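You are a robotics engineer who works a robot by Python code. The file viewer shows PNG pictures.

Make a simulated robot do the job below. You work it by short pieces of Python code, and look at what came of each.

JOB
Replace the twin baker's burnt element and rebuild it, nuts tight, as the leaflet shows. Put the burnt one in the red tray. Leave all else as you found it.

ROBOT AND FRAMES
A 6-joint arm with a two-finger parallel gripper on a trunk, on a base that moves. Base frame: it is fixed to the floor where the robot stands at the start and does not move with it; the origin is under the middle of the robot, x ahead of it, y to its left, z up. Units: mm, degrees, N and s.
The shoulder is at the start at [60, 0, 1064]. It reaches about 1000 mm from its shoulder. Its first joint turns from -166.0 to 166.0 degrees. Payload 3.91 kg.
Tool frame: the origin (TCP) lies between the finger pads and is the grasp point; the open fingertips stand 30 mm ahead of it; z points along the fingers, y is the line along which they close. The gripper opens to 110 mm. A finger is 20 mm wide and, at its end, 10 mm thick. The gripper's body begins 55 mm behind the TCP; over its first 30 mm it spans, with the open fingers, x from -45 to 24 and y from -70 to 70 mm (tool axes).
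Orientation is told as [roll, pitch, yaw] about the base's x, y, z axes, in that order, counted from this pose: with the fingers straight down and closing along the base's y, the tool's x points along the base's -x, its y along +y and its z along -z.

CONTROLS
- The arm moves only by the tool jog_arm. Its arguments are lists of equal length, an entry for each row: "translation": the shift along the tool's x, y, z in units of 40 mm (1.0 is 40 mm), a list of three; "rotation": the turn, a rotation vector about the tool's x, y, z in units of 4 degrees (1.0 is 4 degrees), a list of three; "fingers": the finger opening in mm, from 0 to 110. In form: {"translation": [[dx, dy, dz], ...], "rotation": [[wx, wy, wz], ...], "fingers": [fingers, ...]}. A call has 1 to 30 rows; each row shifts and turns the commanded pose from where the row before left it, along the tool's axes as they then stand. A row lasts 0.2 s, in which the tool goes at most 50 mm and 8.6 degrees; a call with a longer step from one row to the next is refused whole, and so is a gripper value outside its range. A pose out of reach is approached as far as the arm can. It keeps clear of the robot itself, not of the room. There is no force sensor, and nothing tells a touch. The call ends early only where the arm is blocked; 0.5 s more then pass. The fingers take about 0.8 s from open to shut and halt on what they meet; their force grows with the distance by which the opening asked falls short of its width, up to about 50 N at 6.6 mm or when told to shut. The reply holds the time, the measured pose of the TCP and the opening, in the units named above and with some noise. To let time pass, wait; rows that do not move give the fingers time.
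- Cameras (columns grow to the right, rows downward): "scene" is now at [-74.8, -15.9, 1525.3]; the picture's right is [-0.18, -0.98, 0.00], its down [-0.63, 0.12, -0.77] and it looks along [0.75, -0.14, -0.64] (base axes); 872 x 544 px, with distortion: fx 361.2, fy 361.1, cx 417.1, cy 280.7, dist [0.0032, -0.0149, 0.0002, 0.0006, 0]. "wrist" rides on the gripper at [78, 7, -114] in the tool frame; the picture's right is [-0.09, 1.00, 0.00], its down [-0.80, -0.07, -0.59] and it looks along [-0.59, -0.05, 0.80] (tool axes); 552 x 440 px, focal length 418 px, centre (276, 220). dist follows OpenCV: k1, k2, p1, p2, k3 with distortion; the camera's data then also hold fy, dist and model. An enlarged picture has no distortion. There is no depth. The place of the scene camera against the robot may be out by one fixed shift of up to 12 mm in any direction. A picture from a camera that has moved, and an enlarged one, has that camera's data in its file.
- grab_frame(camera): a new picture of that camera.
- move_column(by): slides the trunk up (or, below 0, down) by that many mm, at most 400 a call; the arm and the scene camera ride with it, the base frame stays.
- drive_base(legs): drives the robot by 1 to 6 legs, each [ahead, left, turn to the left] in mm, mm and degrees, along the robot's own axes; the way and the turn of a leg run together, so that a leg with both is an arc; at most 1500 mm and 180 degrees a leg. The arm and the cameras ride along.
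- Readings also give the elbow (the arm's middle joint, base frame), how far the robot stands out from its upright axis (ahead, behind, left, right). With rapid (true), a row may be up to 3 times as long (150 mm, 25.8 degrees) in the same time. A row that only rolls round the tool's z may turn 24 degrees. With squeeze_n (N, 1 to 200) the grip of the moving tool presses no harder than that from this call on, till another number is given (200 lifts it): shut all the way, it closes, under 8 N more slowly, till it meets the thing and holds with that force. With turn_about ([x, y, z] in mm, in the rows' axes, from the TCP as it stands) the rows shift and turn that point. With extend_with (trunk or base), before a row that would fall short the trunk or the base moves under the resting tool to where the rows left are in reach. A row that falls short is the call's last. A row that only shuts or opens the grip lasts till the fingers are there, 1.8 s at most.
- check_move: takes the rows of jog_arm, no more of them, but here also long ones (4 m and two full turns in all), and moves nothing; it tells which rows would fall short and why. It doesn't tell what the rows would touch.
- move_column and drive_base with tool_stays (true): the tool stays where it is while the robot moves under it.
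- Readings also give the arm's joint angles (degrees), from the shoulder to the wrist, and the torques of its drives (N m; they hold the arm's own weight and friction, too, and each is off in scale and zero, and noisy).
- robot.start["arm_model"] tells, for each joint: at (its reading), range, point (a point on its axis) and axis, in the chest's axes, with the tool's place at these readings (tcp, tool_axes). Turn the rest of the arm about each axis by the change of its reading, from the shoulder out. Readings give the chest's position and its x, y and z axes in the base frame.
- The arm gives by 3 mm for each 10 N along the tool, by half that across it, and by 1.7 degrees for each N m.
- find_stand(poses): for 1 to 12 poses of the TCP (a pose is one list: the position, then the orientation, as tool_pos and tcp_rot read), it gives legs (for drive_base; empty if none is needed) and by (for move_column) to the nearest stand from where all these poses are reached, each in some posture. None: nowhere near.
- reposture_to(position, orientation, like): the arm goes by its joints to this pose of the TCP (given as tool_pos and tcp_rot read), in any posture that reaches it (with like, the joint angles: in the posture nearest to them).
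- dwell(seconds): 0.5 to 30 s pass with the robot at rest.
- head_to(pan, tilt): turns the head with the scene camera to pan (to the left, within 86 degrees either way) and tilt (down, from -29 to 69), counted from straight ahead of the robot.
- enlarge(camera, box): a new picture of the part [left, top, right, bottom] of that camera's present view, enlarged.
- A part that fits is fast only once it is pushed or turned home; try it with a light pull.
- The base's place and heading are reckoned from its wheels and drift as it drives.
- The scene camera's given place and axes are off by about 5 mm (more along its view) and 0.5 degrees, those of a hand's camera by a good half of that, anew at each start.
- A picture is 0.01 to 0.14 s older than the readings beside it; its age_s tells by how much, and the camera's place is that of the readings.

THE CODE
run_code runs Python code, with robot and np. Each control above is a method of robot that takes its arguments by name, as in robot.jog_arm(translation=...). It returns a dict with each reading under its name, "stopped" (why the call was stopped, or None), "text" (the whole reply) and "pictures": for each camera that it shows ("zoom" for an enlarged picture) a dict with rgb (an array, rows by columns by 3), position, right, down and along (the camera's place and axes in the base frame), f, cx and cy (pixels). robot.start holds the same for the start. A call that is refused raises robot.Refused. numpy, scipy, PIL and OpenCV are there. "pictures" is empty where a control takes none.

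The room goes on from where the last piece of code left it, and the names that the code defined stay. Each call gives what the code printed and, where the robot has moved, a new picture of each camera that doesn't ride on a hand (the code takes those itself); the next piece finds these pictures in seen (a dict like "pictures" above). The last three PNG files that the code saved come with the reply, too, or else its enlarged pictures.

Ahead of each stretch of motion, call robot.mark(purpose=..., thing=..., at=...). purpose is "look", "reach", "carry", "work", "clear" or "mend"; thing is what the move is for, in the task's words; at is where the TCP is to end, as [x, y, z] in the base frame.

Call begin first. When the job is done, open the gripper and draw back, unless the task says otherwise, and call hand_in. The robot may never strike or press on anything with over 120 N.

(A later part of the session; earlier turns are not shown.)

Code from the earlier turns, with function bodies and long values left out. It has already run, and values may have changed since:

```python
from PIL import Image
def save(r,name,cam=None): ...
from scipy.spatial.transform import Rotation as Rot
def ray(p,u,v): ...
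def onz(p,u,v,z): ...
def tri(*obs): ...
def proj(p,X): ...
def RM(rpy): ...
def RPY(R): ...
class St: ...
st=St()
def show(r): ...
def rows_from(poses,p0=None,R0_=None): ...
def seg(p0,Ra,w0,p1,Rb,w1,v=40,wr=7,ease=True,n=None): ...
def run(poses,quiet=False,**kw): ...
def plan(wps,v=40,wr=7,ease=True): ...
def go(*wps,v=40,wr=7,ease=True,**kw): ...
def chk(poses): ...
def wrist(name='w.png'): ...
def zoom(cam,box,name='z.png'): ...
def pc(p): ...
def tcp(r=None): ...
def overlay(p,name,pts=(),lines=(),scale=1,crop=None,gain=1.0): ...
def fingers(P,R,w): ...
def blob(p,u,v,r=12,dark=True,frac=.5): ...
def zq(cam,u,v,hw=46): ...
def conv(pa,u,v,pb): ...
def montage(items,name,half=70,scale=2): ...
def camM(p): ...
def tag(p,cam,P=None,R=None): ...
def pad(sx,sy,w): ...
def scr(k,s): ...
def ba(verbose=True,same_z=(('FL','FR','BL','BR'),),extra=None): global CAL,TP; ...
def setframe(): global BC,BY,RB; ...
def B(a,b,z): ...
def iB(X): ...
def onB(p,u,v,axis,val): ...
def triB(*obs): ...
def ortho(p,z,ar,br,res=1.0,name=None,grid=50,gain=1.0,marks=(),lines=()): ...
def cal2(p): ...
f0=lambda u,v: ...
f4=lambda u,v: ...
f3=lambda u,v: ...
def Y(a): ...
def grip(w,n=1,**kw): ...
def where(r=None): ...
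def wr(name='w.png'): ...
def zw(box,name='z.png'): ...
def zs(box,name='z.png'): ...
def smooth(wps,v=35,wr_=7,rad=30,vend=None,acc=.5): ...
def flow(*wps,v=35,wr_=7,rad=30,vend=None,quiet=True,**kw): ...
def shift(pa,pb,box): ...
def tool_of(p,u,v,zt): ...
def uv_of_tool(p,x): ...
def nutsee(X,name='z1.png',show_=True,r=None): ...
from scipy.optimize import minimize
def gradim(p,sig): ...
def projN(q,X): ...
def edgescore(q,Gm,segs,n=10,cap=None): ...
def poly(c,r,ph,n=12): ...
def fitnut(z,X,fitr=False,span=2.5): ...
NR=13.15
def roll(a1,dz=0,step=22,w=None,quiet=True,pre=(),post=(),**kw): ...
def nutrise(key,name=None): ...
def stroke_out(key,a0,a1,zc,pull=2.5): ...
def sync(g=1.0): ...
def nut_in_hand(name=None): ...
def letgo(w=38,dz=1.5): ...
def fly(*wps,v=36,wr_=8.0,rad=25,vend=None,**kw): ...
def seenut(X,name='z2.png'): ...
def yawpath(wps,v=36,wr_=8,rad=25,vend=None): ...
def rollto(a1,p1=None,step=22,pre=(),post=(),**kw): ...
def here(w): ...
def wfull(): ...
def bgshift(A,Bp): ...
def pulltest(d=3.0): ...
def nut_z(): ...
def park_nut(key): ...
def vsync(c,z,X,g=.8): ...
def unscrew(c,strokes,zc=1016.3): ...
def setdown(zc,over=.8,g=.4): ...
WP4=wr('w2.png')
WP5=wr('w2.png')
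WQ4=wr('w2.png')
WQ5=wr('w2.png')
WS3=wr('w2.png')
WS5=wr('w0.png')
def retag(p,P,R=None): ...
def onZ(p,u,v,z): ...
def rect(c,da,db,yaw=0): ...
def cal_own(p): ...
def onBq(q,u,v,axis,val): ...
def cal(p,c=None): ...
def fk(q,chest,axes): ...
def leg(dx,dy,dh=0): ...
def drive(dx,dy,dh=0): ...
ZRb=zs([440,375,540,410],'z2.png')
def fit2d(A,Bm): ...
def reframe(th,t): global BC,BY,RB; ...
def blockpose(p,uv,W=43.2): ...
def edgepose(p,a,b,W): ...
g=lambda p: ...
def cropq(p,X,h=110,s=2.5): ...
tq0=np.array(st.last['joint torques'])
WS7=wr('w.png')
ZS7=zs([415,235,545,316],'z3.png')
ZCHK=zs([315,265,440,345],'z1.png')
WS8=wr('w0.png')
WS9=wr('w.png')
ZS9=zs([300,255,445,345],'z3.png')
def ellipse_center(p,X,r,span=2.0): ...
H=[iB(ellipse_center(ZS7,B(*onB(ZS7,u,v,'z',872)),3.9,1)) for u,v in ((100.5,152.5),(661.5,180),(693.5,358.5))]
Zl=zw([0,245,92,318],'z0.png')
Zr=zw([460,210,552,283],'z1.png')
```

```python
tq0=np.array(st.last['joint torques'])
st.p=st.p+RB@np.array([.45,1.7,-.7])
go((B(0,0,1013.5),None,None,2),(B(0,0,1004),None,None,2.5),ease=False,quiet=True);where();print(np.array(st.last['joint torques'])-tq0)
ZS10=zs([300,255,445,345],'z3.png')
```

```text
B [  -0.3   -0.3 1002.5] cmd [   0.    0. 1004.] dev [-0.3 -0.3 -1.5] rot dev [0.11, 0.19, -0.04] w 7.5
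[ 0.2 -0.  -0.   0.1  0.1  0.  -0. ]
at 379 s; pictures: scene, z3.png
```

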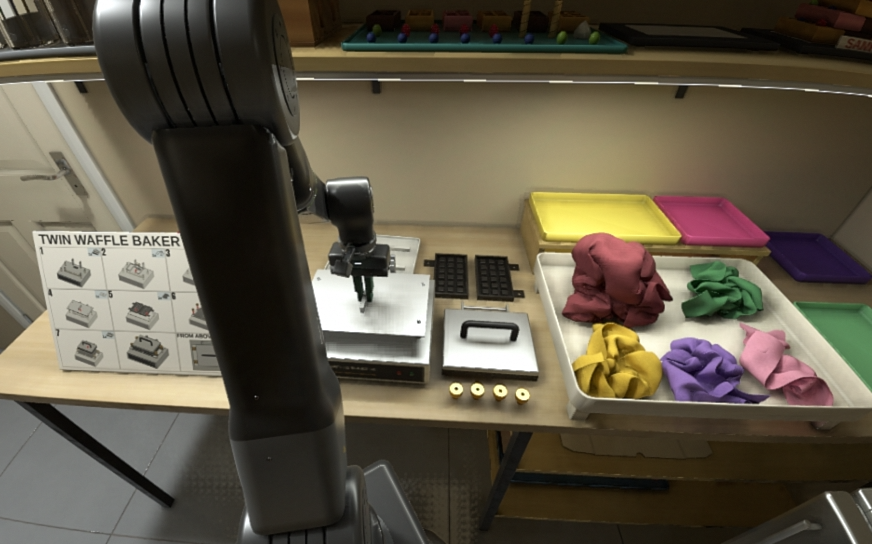

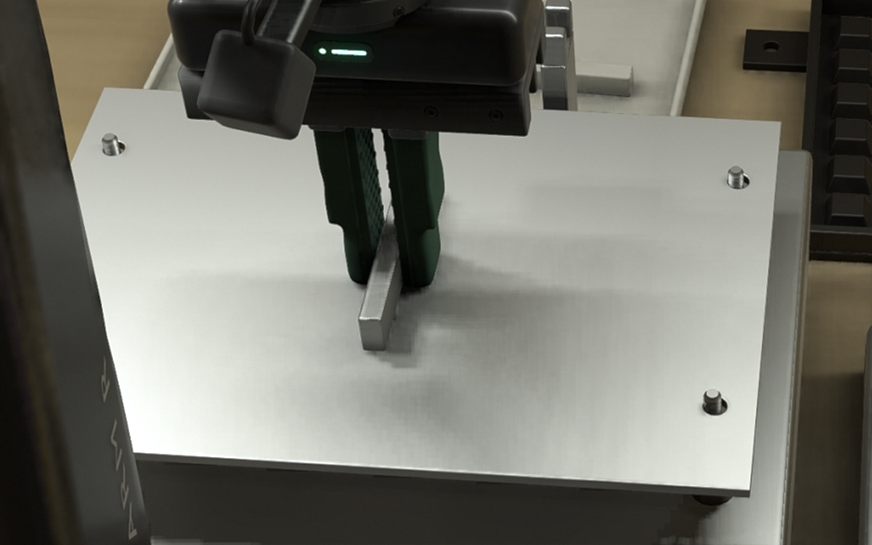

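```python
go((B(0,.6,990.5),None,None,3),ease=False,quiet=True);where();print(np.array(st.last['joint torques'])-tq0)
ZS11=zs([300,255,445,345],'z1.png')
assert st.last['tool_pos'][2]<995
run([(st.p+[0,0,3.2],st.R.copy(),0)],quiet=True)
robot.mark(purpose='clear',thing='shield plate',at=B(0,0,1050).tolist())
letgo(24,dz=0);where()
robot.mark(purpose='reach',thing='left waffle plate',at=B(170,-185.3,888).tolist())
st.p=st.p+[0,0,-.7]
fly((st.p+[0,0,45],),(B(90,-140,1055),0,70),(B(170,-185.3,1010),0,102),(B(170,-185.3,904),),v=36,rad=22)
WQ8=wr('w.png')
ortho(WQ8,869,(120,220),(-265,-105),res=.2,name='z2.png',grid=10,gain=1.6)
ZS12=zs([280,255,445,350],'z3.png')
```

```text
B [ -1.3  -1.8 991.5] cmd [  0.    0.6 990.5] dev [-1.3 -2.4  1. ] rot dev [0.11, 0.19, -0.04] w 7.5
[-0.7  4.   0.   1.9  1.  -0.1 -0.1]
  B [ -0.1  -0.8 992.6] cmd [  0.    0.6 993.7] dev [-0.1 -1.4 -1.1] rot dev [0.11, 0.09, -0.04] w 23.3
  B [ 170.5 -187.   903.3] cmd [ 170.  -185.3  904. ] dev [ 0.5 -1.7 -0.7] rot dev [0.09, -0.11, -0.14] w 101.9
at 386 s; pictures: scene, w.png, z2.png, z3.png
```

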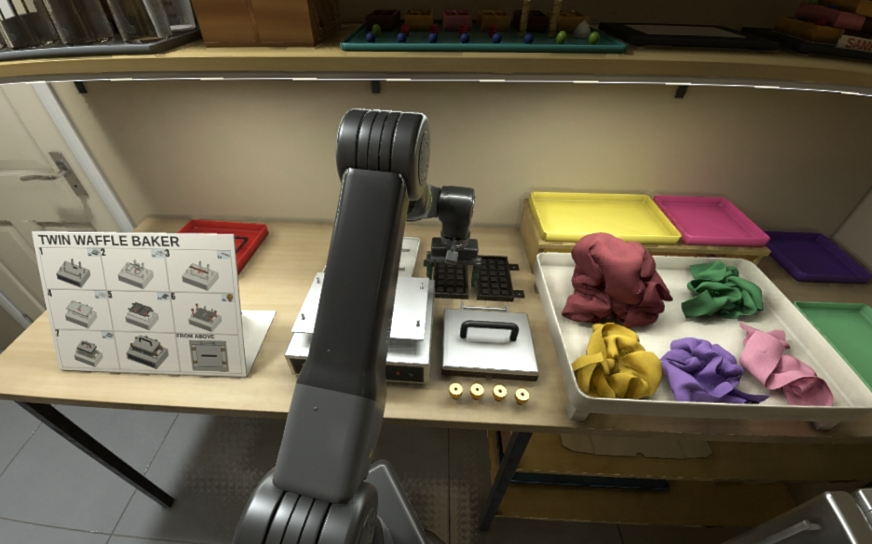

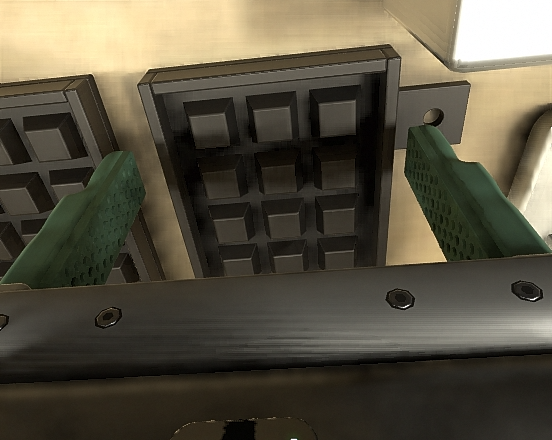

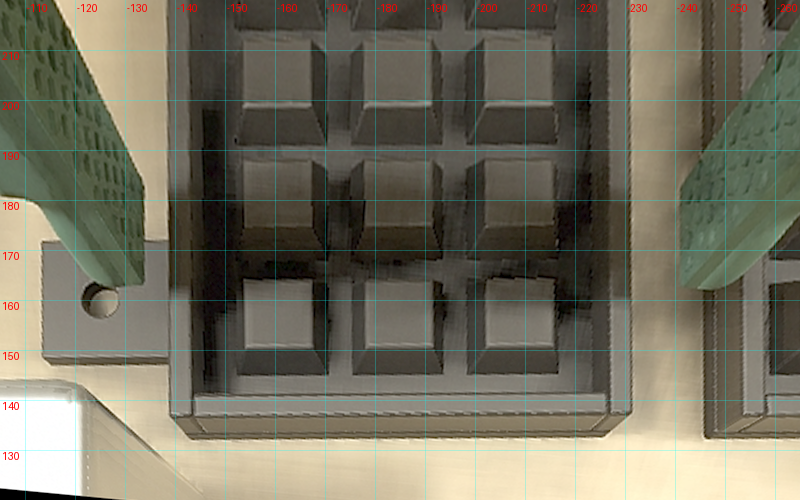

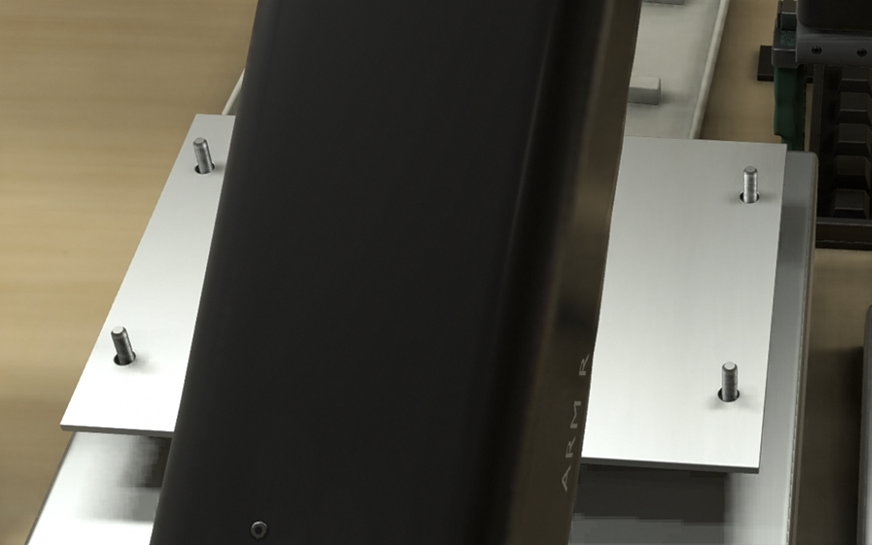

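```python
st.p=st.p+RB@np.array([.3,-2.0,-.3])
go((B(170.3,-185.2,898),None,100,4),(B(170.3,-185.2,888),None,None,5),ease=False,quiet=True);where()
run([here(0)],quiet=True);where()
WQ9=wr('w0.png');print('in hand vs before',shift(WQ5,WQ9,(115,55,200,120)),shift(WQ5,WQ9,(350,50,480,135)))
robot.mark(purpose='carry',thing='left waffle plate',at=B(-53,53,1000).tolist())
fly((B(170.3,-185.2,1040),),(B(-20,-140,1058),),(B(-53,53,1058),),(B(-53,53,1021),),v=30,rad=25)
WQ10=wr('w.png');ZQ10=zs([285,255,385,335],'z3.png')
Image.fromarray(np.hstack([WQ4['rgb'],WQ10['rgb']])).save('z1.png')
```

```text
B [ 170.1 -184.8  887.5] cmd [ 170.3 -185.2  888. ] dev [-0.2  0.4 -0.5] rot dev [0.11, 0.09, -0.04] w 99.7
  B [ 170.1 -184.3  887.2] cmd [ 170.3 -185.2  888. ] dev [-0.2  0.9 -0.8] rot dev [0.08, -0.21, -0.14] w 93.8
in hand vs before [-1.73, 0.68, 0.9] [1.97, 2.84, 0.8]
  B [ -53.2   54.4 1021.8] cmd [ -53.   53. 1021.] dev [-0.2  1.4  0.8] rot dev [0.11, 0.09, -0.14] w 93.8
at 393 s; pictures: scene, w.png, z3.png, z1.png
```

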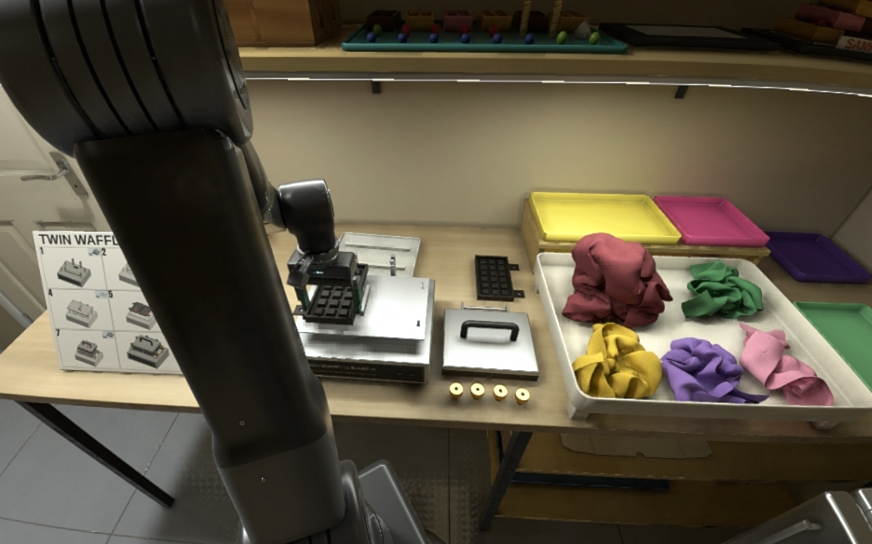

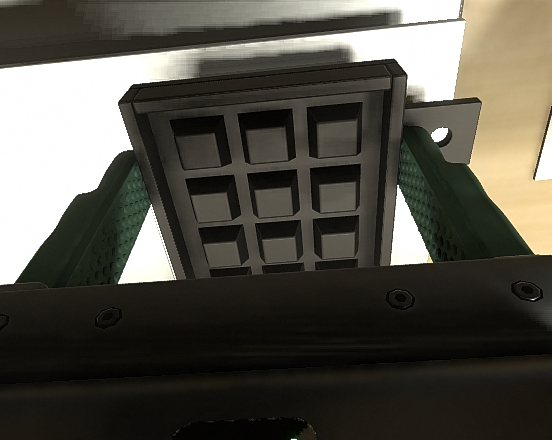

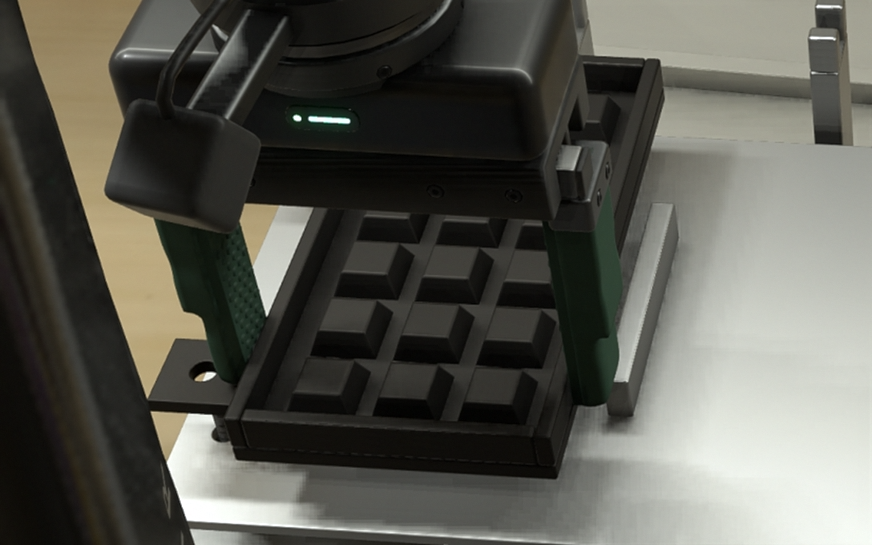

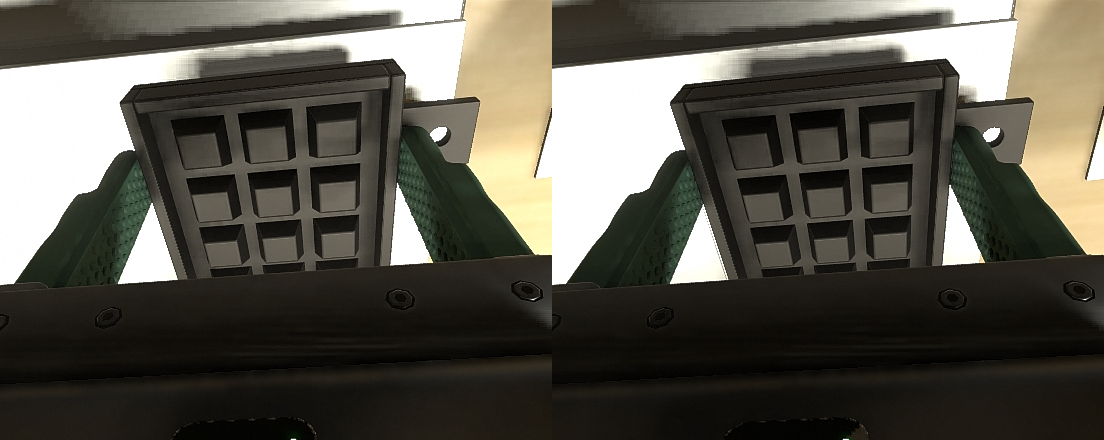

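```python
for dz in (-1,0,1):
    print(dz,'hole',iB(ellipse_center(ZQ10,B(*onB(ZQ10,203,371,'z',989.5+dz)),3.9,1)),'corners',[onB(ZQ10,u,v,'z',1003.4+dz) for u,v in ((226,417),(551,437),(660,60))])
for zt in (31,32,33): print(zt,'hole in tool',tool_of(WQ10,441,136,zt),'rim',tool_of(WQ10,119.5,102,zt-14),tool_of(WQ10,407,74,zt-14),tool_of(WQ10,176,277,zt-14),tool_of(WQ10,390,262,zt-14))
print('shield corner/edge now',tool_of(WQ10,464.5,20,59.5),tool_of(WQ10,5,67.5,59.5),'then',tool_of(WQ4,464.5,21,61.5),tool_of(WQ4,5,69,61.5),'hole then',tool_of(WQ4,440,135,33))
print('shield corners',[onB(ZS12,u,v,'z',962) for u,v in ((61,426),(758,468),(786,144),(196,114))],'studs',[onB(ZS12,u,v,'z',978) for u,v in ((119,331),(200,141),(751,169.5),(730,366))])
```

```text
-1 hole [-54.7 120.6 988.5] corners [array([ -84.1,  100.8, 1002.4]), array([ -84.4,    7.3, 1002.4]), array([  82.4,    7.3, 1002.4])]
0 hole [-55.7 119.9 989.5] corners [array([ -85. ,  100.3, 1003.4]), array([ -85.3,    7. , 1003.4]), array([  81.2,    7. , 1003.4])]
1 hole [-56.6 119.4 990.5] corners [array([ -85.8,   99.8, 1004.4]), array([ -86.1,    6.7, 1004.4]), array([  80. ,    6.6, 1004.4])]
31 hole in tool [ 4.4 64.7 31. ] rim [ 33.2 -45.3  17. ] [33.7 45.9 17. ] [-45.1 -45.5  17. ] [-44.9  46.2  17. ]
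32 hole in tool [ 3.9 65.1 32. ] rim [ 32.9 -45.7  18. ] [33.4 46.2 18. ] [-46.1 -45.9  18. ] [-45.9  46.5  18. ]
33 hole in tool [ 3.4 65.5 33. ] rim [ 32.5 -46.1  19. ] [33.  46.5 19. ] [-47.  -46.3  19. ] [-46.8  46.8  19. ]
shield corner/edge now [37.8 77.8 59.5] [  36.9 -104.7   59.5] then [37.  78.6 61.5] [  35.8 -106.3   61.5] hole then [ 3.9 65.1 33. ]
shield corners [array([-90.4, 132.2, 962. ]), array([ -90.1, -131.3,  962. ]), array([  89.6, -131. ,  962. ]), array([ 89.9, 133. , 962. ])] studs [array([-55.4, 117.5, 978. ]), array([ 54.8, 117.8, 978. ]), array([  54.5, -118.2,  978. ]), array([ -55.2, -118.2,  978. ])]
at 393 s; pictures: none, as the robot has not moved
```

```python
tq0=np.array(st.last['joint torques'])
st.p=st.p+RB@np.array([-.4,1.9,.2])
go((B(-53,53,1017.5),None,None,1.8),(B(-53,53,1008),None,None,2.4),ease=False,quiet=True);where();print(np.array(st.last['joint torques'])-tq0)
ZQ11=zs([285,255,385,335],'z3.png');WQ11=wr('w.png')
```

```text
B [ -52.    52.5 1006.6] cmd [ -53.   53. 1008.] dev [ 1.  -0.5 -1.4] rot dev [0.11, 0.09, -0.14] w 93.8
[-0.1 -0.2  0.1  0.5 -0.  -0.1  0. ]
at 395 s; pictures: scene, z3.png, w.png
```

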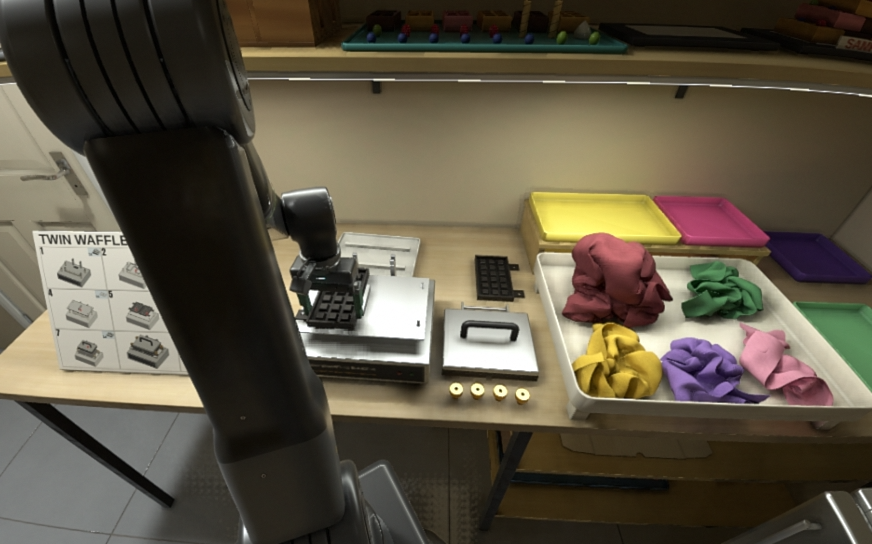

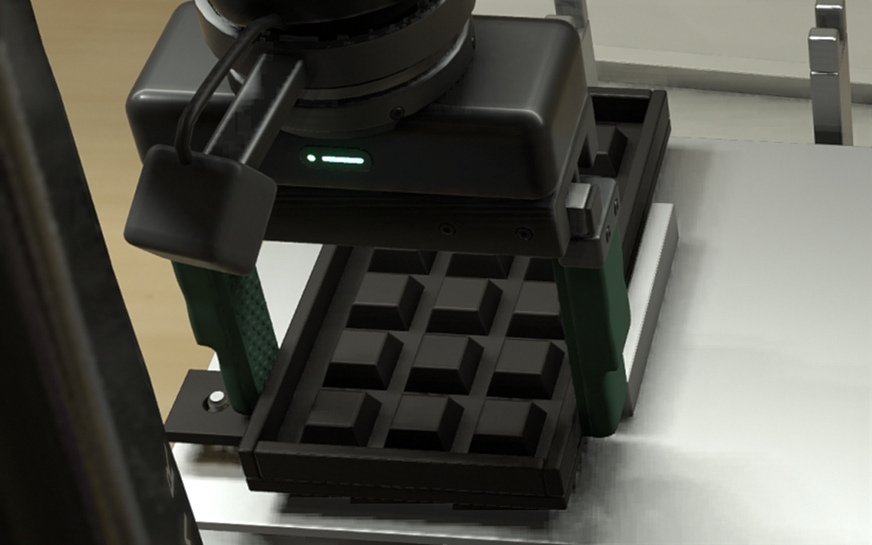

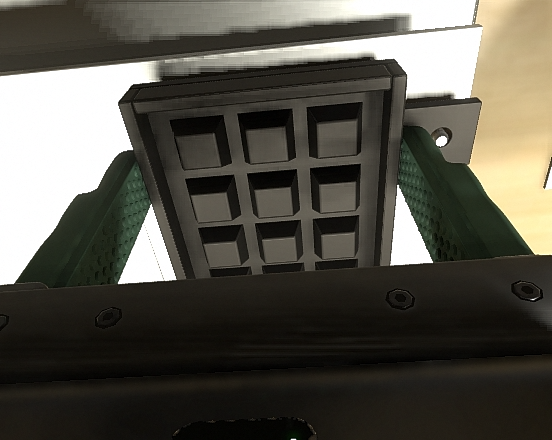

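```python
go((B(-53,53.1,997.3),None,None,3),ease=False,quiet=True);where();print(np.array(st.last['joint torques'])-tq0)
WQ12=wr('w0.png');print('in hand',shift(WQ10,WQ12,(180,180,340,265)))
assert st.last['tool_pos'][2]<1001.5
run([(st.p+[0,0,2.2],st.R.copy(),0)],quiet=True)
robot.mark(purpose='clear',thing='left waffle plate',at=B(-53,53,1050).tolist())
letgo(98.5,dz=0);where()
robot.mark(purpose='reach',thing='right waffle plate',at=B(169.3,-301.7,887).tolist())
st.p=st.p+[0,0,-.5]
fly((st.p+[0,0,52],),(B(40,-170,1055),0,102),(B(169.3,-301.7,1000),),(B(169.3,-301.7,903),),v=36,rad=22)
WP8=wr('w.png')
ortho(WP8,869,(120,220),(-382,-222),res=.2,name='z2.png',grid=10,gain=1.6)
ZQ13=zs([285,255,400,345],'z3.png')
```

```text
B [-53.   51.3 999.9] cmd [-53.   53.1 997.3] dev [ 0.  -1.8  2.6] rot dev [0.18, -0.31, 0.06] w 93.8
[ 0.1  4.1  0.1  2.8  0.9 -0.2 -0.3]
in hand [-0.02, 0.01, 1.0]
  B [-51.9  52.5 998.2] cmd [-53.   53.1 999.5] dev [ 1.1 -0.6 -1.3] rot dev [0.1, -0.01, -0.24] w 98.3
  B [ 169.1 -304.8  903.6] cmd [ 169.3 -301.7  903. ] dev [-0.2 -3.1  0.6] rot dev [0.0, -0.0, -0.34] w 102.6
at 402 s; pictures: scene, w.png, z2.png, z3.png
```

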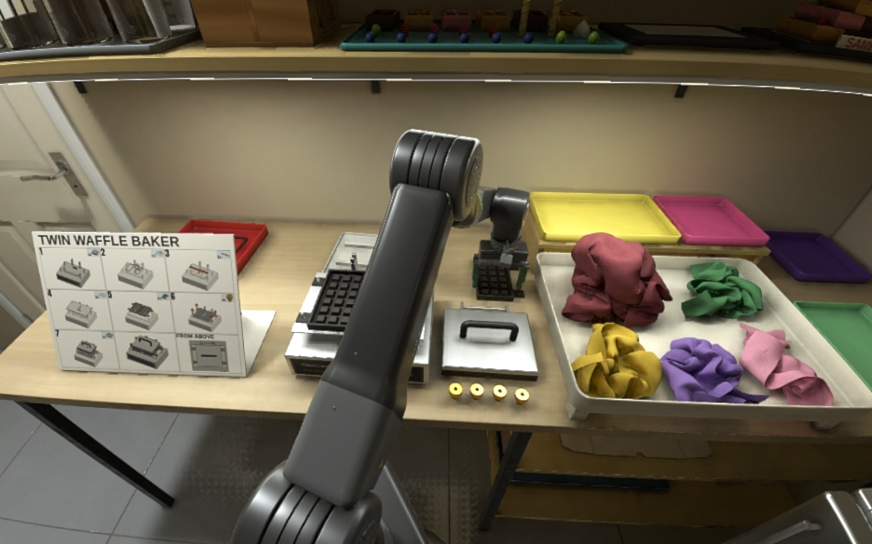

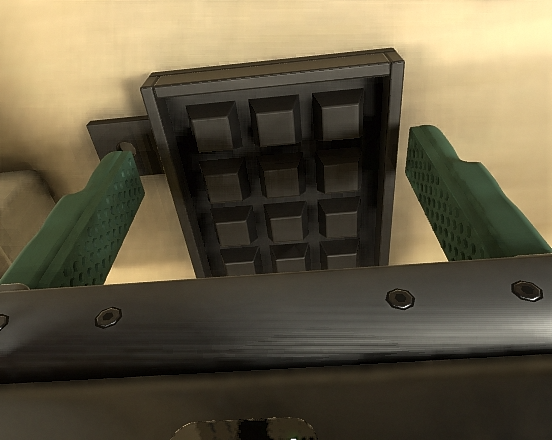

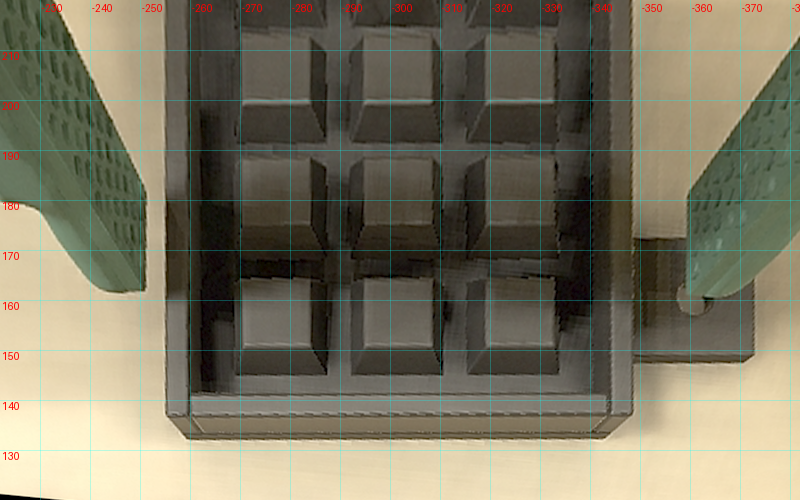

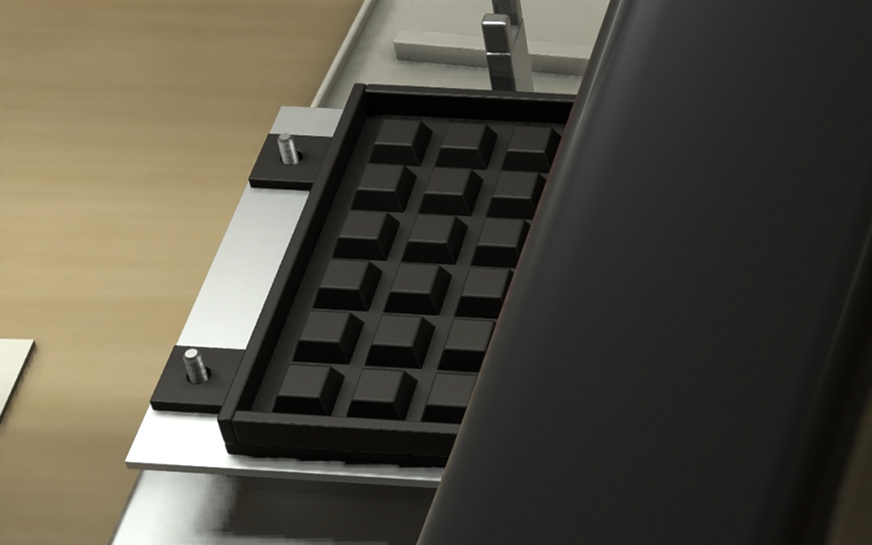

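```python
st.p=st.p+RB@np.array([-.2,-3.0,.3]);st.R=Rot.from_rotvec(np.radians([.05,0,-.22])).as_matrix()@st.R
go((B(170.3,-301.8,898),Y(0),100,3),(B(170.3,-301.8,887.8),None,None,5),ease=False,quiet=True);where()
run([here(0)],quiet=True);where()
WP9=wr('w0.png');print('in hand vs before',shift(WP5,WP9,(60,60,200,180)),shift(WP5,WP9,(350,50,420,120)))
robot.mark(purpose='carry',thing='right waffle plate',at=B(-53,-53,1000).tolist())
fly((B(170.3,-301.8,990),),(B(-30,-215,1046),),(B(-53,-53,1046),),(B(-53,-53,1022),),v=30,rad=22)
WP10=wr('w.png');ZP10=zs([340,260,440,345],'z3.png')
Image.fromarray(np.hstack([WP4['rgb'],WP10['rgb']])).save('z1.png')
```

```text
B [ 171.7 -301.8  887.3] cmd [ 170.3 -301.8  887.8] dev [ 1.4  0.  -0.5] rot dev [0.0, 0.0, 0.26] w 99.9
  B [ 171.3 -301.6  887.5] cmd [ 170.3 -301.8  887.8] dev [ 1.   0.2 -0.3] rot dev [0.01, 0.1, 0.26] w 93.3
in hand vs before [0.27, 1.39, 0.95] [0.85, -3.6, 0.97]
  B [ -54.9  -50.1 1020.9] cmd [ -53.  -53. 1022.] dev [-1.9  2.9 -1.1] rot dev [0.01, 0.1, 0.36] w 93.3
at 409 s; pictures: scene, w.png, z3.png, z1.png
```

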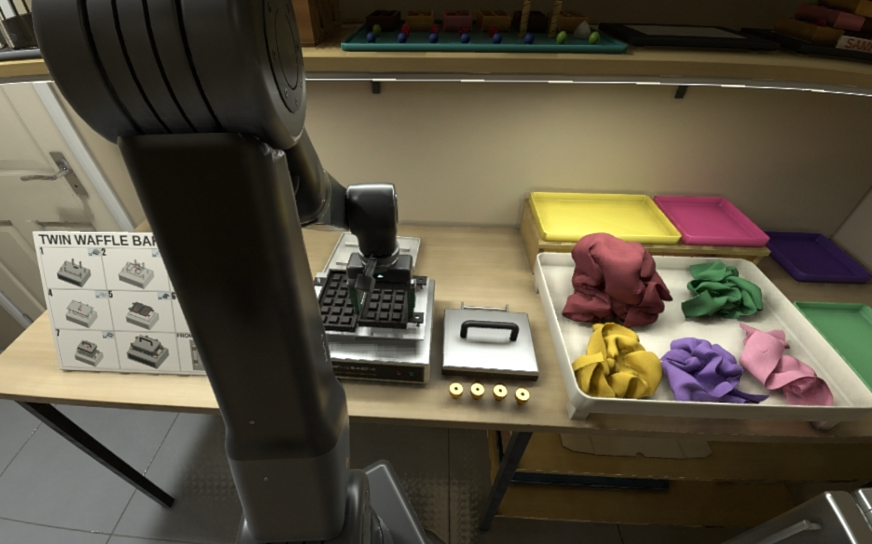

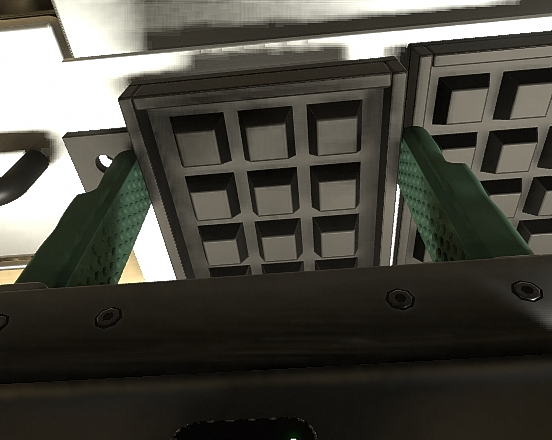

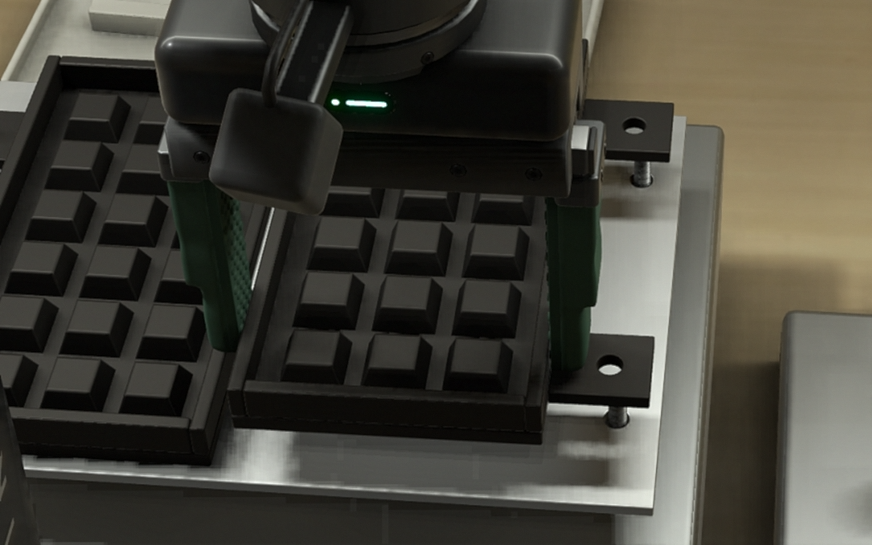

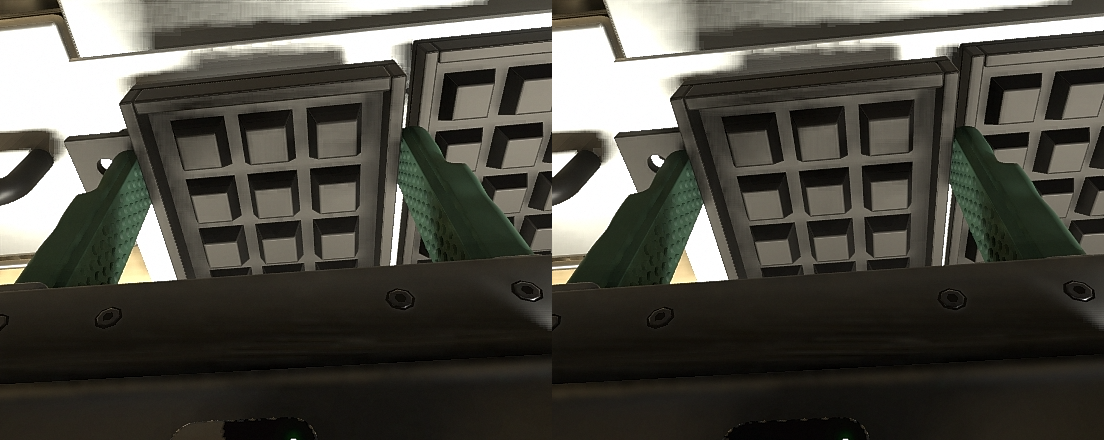

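```python
for z in (988,989,990):
    H=[iB(ellipse_center(ZP10,B(*onB(ZP10,u,v,'z',z)),3.9,1)) for u,v in ((610,366),(634,126))];print(z,np.round(H,2).tolist(),round(np.linalg.norm(H[0]-H[1]),2))
print('shield corner',onB(ZP10,652,509,'z',962),'holes',onB(ZP10,617,420,'z',962),onB(ZP10,642,181,'z',962),'left plate',onB(ZP10,212,431,'z',981))
for zt in (32,33): print(zt,'hole in tool',tool_of(WP10,104.5,162,zt),'rim',tool_of(WP10,119,98.5,zt-14),tool_of(WP10,407,70,zt-14))
print('shield corner',tool_of(WP10,63,61,59.5),'left plate corner',tool_of(WP10,420,56,40.5))
```

```text
988 [[-55.97, -115.61, 988.0], [54.25, -114.76, 988.0]] 110.22
989 [[-56.87, -115.7, 989.0], [53.15, -114.85, 989.0]] 110.02
990 [[-57.77, -115.78, 990.0], [52.04, -114.93, 990.0]] 109.81
shield corner [ -90.2 -131.3  962. ] holes [ -55.7 -117.8  962. ] [  54.4 -117.8  962. ] left plate [-85.9   2.9 981. ]
32 hole in tool [  4.9 -65.   32. ] rim [ 34.  -45.5  18. ] [34.6 46.1 18. ]
33 hole in tool [  4.4 -65.6  33. ] rim [ 33.7 -45.9  19. ] [34.3 46.3 19. ]
shield corner [ 37.2 -80.3  59.5] left plate corner [31.7 56.5 40.5]
at 409 s; pictures: none, as the robot has not moved
```

```python
tq0=np.array(st.last['joint torques'])
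st.p=st.p+RB@np.array([-1.7,2.3,-.6]);st.R=Rot.from_rotvec(np.radians([0,0,.42])).as_matrix()@st.R
go((B(-53,-53,1018),Y(0),None,1.5),(B(-53,-53,1008),None,None,2.4),ease=False,quiet=True);where();print(np.array(st.last['joint torques'])-tq0)
ZP11=zs([340,260,440,345],'z3.png');WP11=wr('w.png')
```

```text
B [ -53.9  -53.  1007.4] cmd [ -53.  -53. 1008.] dev [-0.9 -0.  -0.6] rot dev [0.1, -0.01, -0.24] w 93.3
[-0.1 -0.1 -0.2  0.4  0.2  0.2  0.1]
at 411 s; pictures: scene, z3.png, w.png
```

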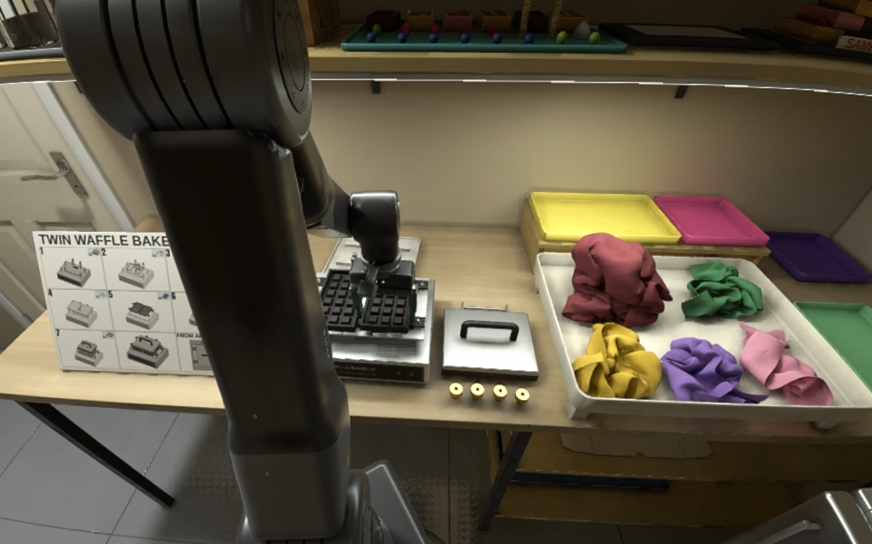

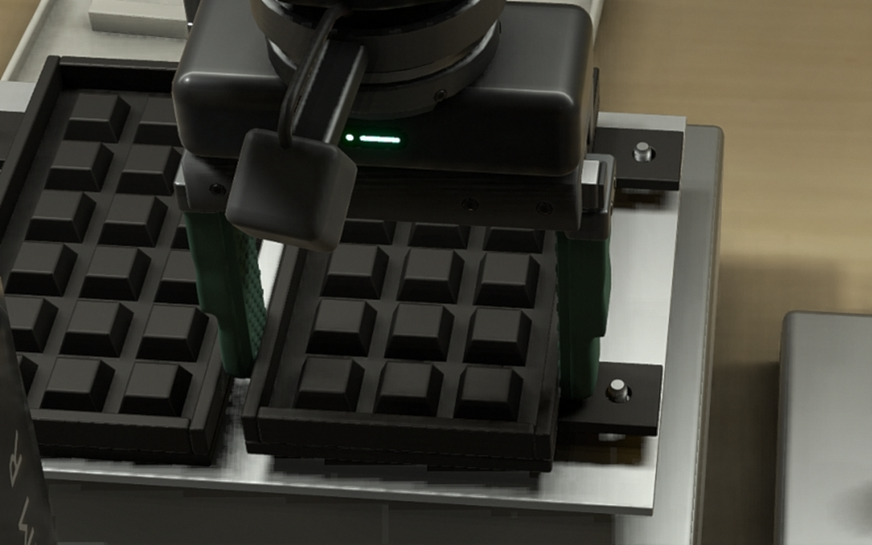

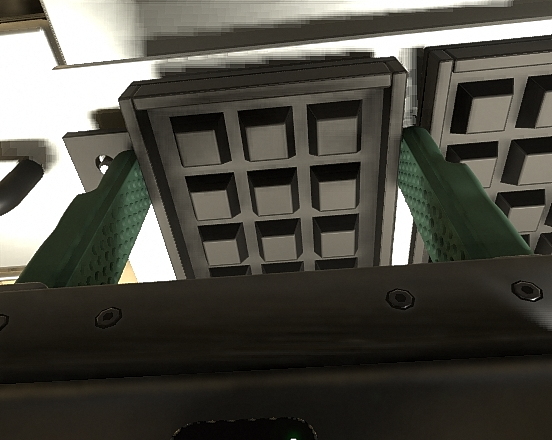

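```python
go((B(-53,-52.8,997),None,None,3),ease=False,quiet=True);where();print(np.array(st.last['joint torques'])-tq0)
assert st.last['tool_pos'][2]<1001.5
run([(st.p+[0,0,2.2],st.R.copy(),0)],quiet=True)
robot.mark(purpose='clear',thing='right waffle plate',at=B(-53,-53,1040).tolist())
letgo(96.8,dz=0);where()
NP=[B(*onB(ZRb,u,v,'z',880.4)) for u,v in ((133.5,240),(318.5,244.5),(518.5,257),(712.5,287.5))];print([iB(x) for x in NP])
robot.mark(purpose='reach',thing='nut',at=(NP[0]+[0,0,18]).tolist())
go((st.p+[0,0,16],None,None,6),ease=False,quiet=True)
fly((st.p+[0,0,22],),(B(-115,-170,1040),65,50),(np.r_[NP[0][:2],990],90,38),(np.r_[NP[0][:2],922],),v=34,rad=20)
c,z=seenut(NP[0]);print(iB(c),iB(c)-iB(z['P']))
ZP12=zs([285,255,445,350],'z3.png')
```

```text
B [-52.3 -53.  998.6] cmd [-53.  -52.8 997. ] dev [ 0.7 -0.2  1.6] rot dev [0.09, -0.11, -0.24] w 93.3
[-0.3  4.3 -0.2  2.6  0.6  0.1  0.2]
  B [-53.5 -53.1 998. ] cmd [-53.  -52.8 999.2] dev [-0.5 -0.3 -1.2] rot dev [0.18, -0.21, -0.04] w 96.7
[array([-142.8, -199.8,  880.4]), array([-140.7, -241.5,  880.4]), array([-140.3, -286.3,  880.4]), array([-144.6, -328.8,  880.4])]
  B [-142.3 -201.8  922.4] cmd [-142.8 -199.8  922. ] dev [ 0.5 -2.   0.4] rot dev [-0.12, -0.29, -0.24] w 38.9
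[-141.  -201.1  880.4] [  1.3   0.7 -42. ]
at 419 s; pictures: scene, z2.png, z3.png
```

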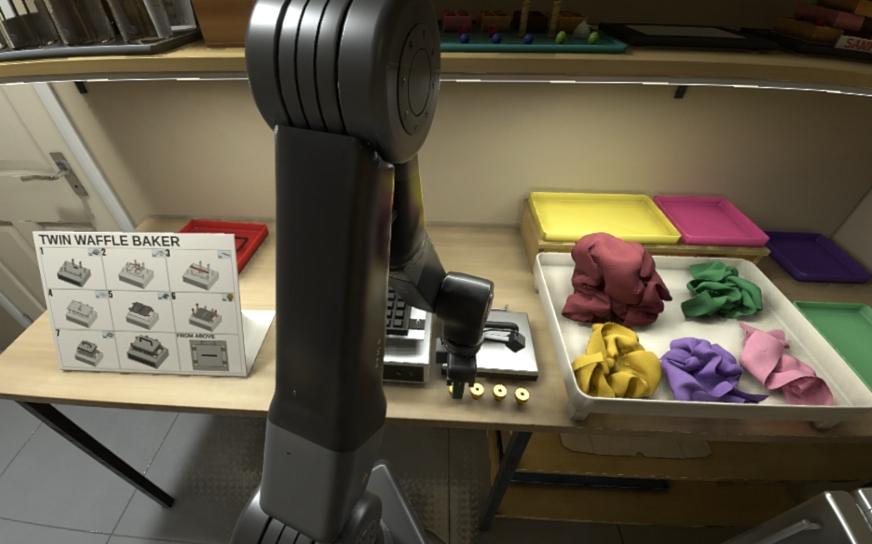

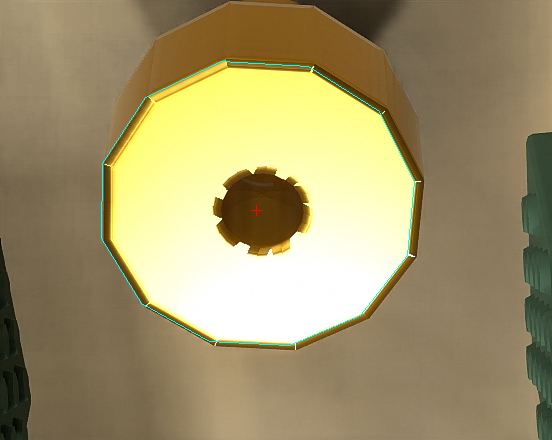

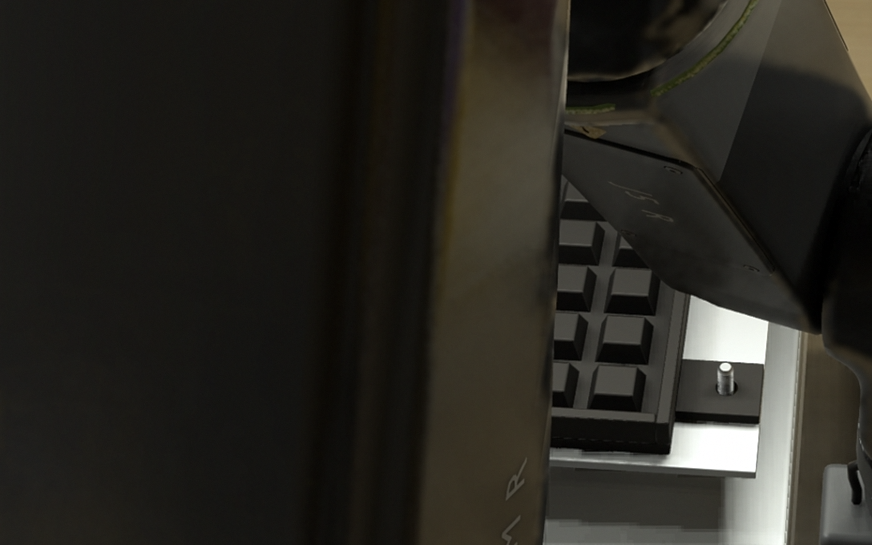

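```python
def nutscore(q,Gm,c,ph,k=1.):
    return edgescore(q,Gm,poly(c,13.15*k,ph))+edgescore(q,Gm,poly(c+[0,0,.3],12.55*k,ph))+.7*edgescore(q,Gm,poly(c,3.2*k,0,16),3)
def fitnut2(z,X,span=2.5,fitk=False):
    c,ph,_=fitnut(z,X,span=span);q=cal(z);Gm=gradim(z,1.5)
    b=max((nutscore(q,Gm,c+[dx,dy,0],ph),dx,dy) for dx in np.arange(-.8,.81,.2) for dy in np.arange(-.8,.81,.2))
    x0=np.array([b[1],b[2],ph/10,0])
    x=minimize(lambda x:-nutscore(q,Gm,c+[x[0],x[1],0],x[2]*10,1+(x[3]/13 if fitk else 0)),x0,method='Nelder-Mead',options=dict(initial_simplex=np.vstack([x0,x0+.12*np.eye(4)]),xatol=.01,fatol=1e-4)).x
    return c+[x[0],x[1],0],(x[2]*10)%30,1+(x[3]/13 if fitk else 0)
def seenut(X,name='z2.png',span=3):
    w=wfull();uv=proj(cal(w),X);z=tag(zq('wrist',*uv,hw=55),'wrist');c,ph,_=fitnut2(z,X,span=span)
    if name: overlay(cal(z),name,lines=poly(c,NR,ph),pts=[c])
    return c,z,ph
def flats(ph,near):
    a=ph-BY+15;return a+30*round((near-a)/30)
def pick_nut(X):
    c,z,ph=seenut(X);a=flats(ph,90);d=c-z['P'];print('nut',iB(c),'offset',RB.T@d,'yaw',round(a,1))
    tgt=np.r_[st.p[:2]+d[:2],899.2];st.p=st.p+[0,0,.4*(z['P'][2]-st.p[2])]
    fly((np.r_[tgt[:2],911],a,36),(tgt,),v=9,rad=4)
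    run([here(0)],quiet=True);where()
def inhand(name=None):
    z=tag(robot.enlarge(camera='wrist',box=[215,125,325,213])['pictures']['zoom'],'wrist');P,R=z['P'],z['R'];q=cal(z)
    c,ph,k=fitnut2(z,P+R@np.array([0,0,19.]),span=2.5,fitk=True)
    if name: overlay(q,name,lines=poly(c,NR*k,ph),pts=[c])
    return R.T@(q['position']+(c-q['position'])/k-P),R.T@(c-P)
pick_nut(NP[0]);print(inhand('z1.png'))
ST={k:B(a_,b_,978) for k,(a_,b_) in dict(FL=(-55.2,117.9),FR=(-55.2,-118.1),BL=(55,118.1),BR=(54.7,-118)).items()}
robot.mark(purpose='carry',thing='front right nut',at=(ST['FR']+[0,0,42]).tolist())
fly((st.p+[0,0,60],),(B(-125,-175,1056),125),(np.r_[ST['FR'][:2],1060],163),(np.r_[ST['FR'][:2],1046],164),v=32,rad=18)
show(st.last)
WK=wr('w.png');ZK=zw([215,85,325,173],'z2.png');ZKs=zs([395,285,445,335],'z3.png')
```

```text
nut [-141.7 -201.2  880.4] offset [  0.7   0.6 -42. ] yaw 81.4
  B [-142.9 -199.6  896. ] cmd [-142.1 -199.2  899.2] dev [-0.8 -0.5 -3.2] rot dev [0.1, -0.02, -0.53] w 36.7
  B [-143.1 -200.3  897.7] cmd [-142.1 -199.2  899.2] dev [-1.  -1.2 -1.5] rot dev [0.1, -0.02, -0.53] w 25.4
(array([ 2. ,  0.2, 15.4]), array([-0.1, -0. , 19. ]))
  B [ -54.1 -118.7 1045.1] cmd [ -55.2 -118.1 1046. ] dev [ 1.1 -0.6 -0.9] rot dev [-0.09, 0.03, -0.24] w 25.4
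t 425.2 pos [558.5, -249.5, 1045.1] rot [0.1, 0.0, 159.5] w 25.4 stop None 
  q [36.9, 21.5, 0.0, 100.3, -0.1, 58.2, -166.4] 
  tq [-0.08, -14.3, -0.36, -6.4, -0.71, 0.08, 0.02]
at 425 s; pictures: scene, w.png, z2.png, z3.png
```

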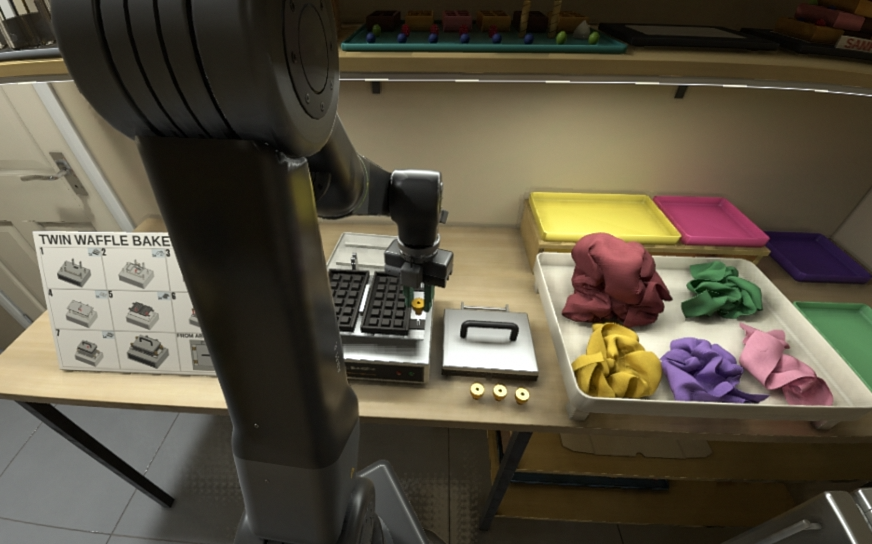

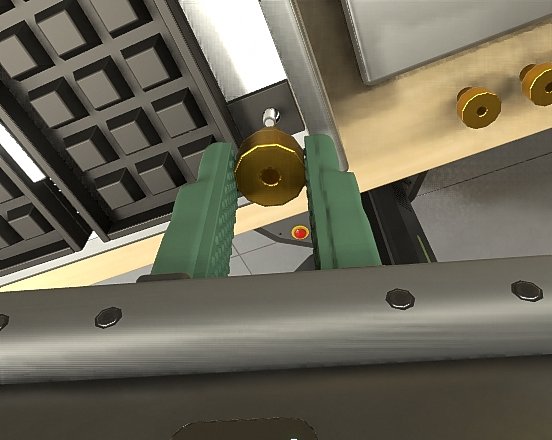

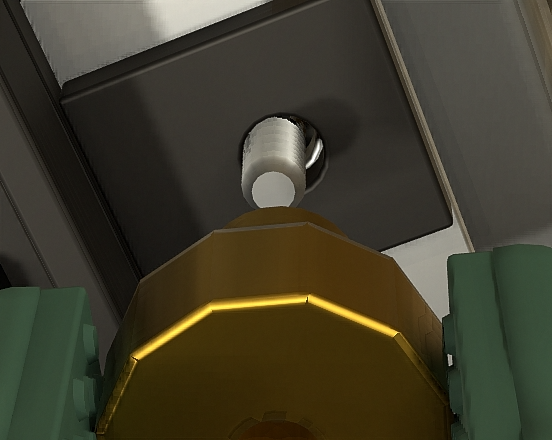

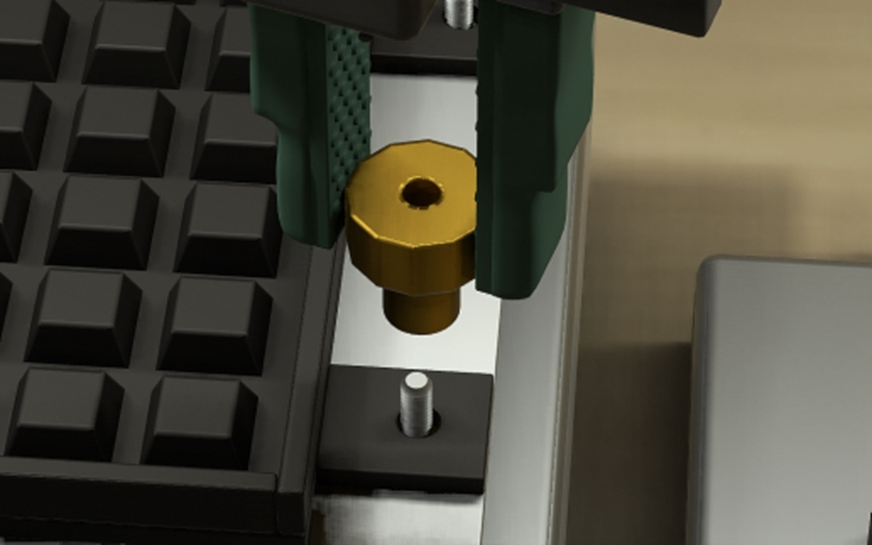

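```python
def circ(p,X,r,span=1.5,n=20,sig=1.2):
    q=cal(p);G1=gradim(p,sig);X=np.array(X,float)
    b=max((edgescore(q,G1,poly(X+[dx,dy,0],r,0,n),2),dx,dy) for dx in np.arange(-span,span+.01,.25) for dy in np.arange(-span,span+.01,.25))
    x=minimize(lambda x:-edgescore(q,G1,poly(X+[x[0],x[1],0],r,0,n),2),b[1:],method='Nelder-Mead',options=dict(initial_simplex=np.array(b[1:])+[[0,0],[.15,0],[0,.15]],xatol=.01)).x
    return proj(q,X+[x[0],x[1],0])
zh=tag(robot.enlarge(camera='wrist',box=[215,125,325,213])['pictures']['zoom'],'wrist')
c,ph,_=fitnut2(zh,zh['P']+zh['R']@np.array([0,0,18.]));uv=proj(cal(zh),c);overlay(cal(zh),'z1.png',lines=poly(c,NR,ph),pts=[c])
n_,e1=triB((zh,*uv),(ZKs,421.5,192));s_,e2=triB((ZK,273,190),(ZKs,416.5,380))
print('nut',n_,e1,'in tool',zh['R'].T@(B(*n_)-zh['P']),'stud',s_,e2,'diff',s_-n_)
print('stem bottom',onB(ZKs,421,334,'z',n_[2]-30),'left/right',onB(ZKs,383,305,'z',n_[2]-30),onB(ZKs,460,308,'z',n_[2]-30), 'wrist stem front',iB(ZK['P']+ZK['R']@tool_of(ZK,277,206,ZK['P'][2]-n_[2]+30)))
```

```text
nut [ -54.4 -118.9 1026.6] [0.1, 0.1] in tool [-0.2  0.2 18.5] stud [ -54.3 -117.9  977.3] [0.0, 0.0] diff [  0.1   1.  -49.3]
stem bottom [ -60.5 -119.3  996.6] left/right [ -54.  -111.9  996.6] [ -53.7 -125.8  996.6] wrist stem front [ -48.  -121.   996.6]
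at 425 s; pictures: z1.png
```

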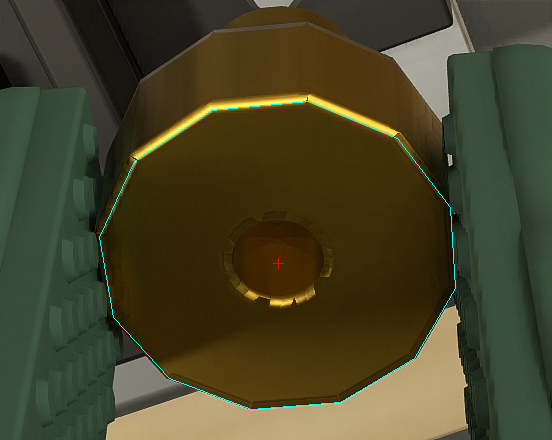

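```python
tq0=np.array(st.last['joint torques'])
st.p=st.p-RB@np.array([.1,1.0,0])+[0,0,-.5]
cxy=ST['FR'][:2]
robot.mark(purpose='work',thing='front right nut',at=[*cxy,1016])
go((np.r_[cxy,1029],None,None,6),(np.r_[cxy,1018.5],None,None,2.2),ease=False,quiet=True);where();print(np.array(st.last['joint torques'])-tq0)
def nuttop(key,name=None,guess=1000):
    X=np.r_[ST[key][:2],guess];s=cal(tag(robot.grab_frame(camera='scene')['pictures']['scene'],'scene'));z=tag(zq('scene',*proj(s,X),hw=30),'scene');q=cal(z);G1=gradim(z,1.6)
    dz=max((edgescore(q,G1,poly(X+[0,0,d],2.9,0,16),2),d) for d in np.arange(-6,10,.25))[1]
    u,v=blob(z,*proj(q,X+[0,0,dz]),r=int(5.2*z['f']/760));h=onB(z,u,v,'a',iB(X)[0])
    if name: overlay(q,name,pts=[B(*h)])
    return h
print(nuttop('FR','z2.png'))
```

```text
B [ -53.3 -118.6 1019.9] cmd [ -55.2 -118.1 1018.5] dev [ 1.9 -0.5  1.4] rot dev [-0.03, -0.09, -0.34] w 25.2
[-0.9  1.8 -0.2  1.4  0.6 -0.2 -0.1]
[ -55.2 -118.1 1001. ]
at 427 s; pictures: scene, z2.png
```

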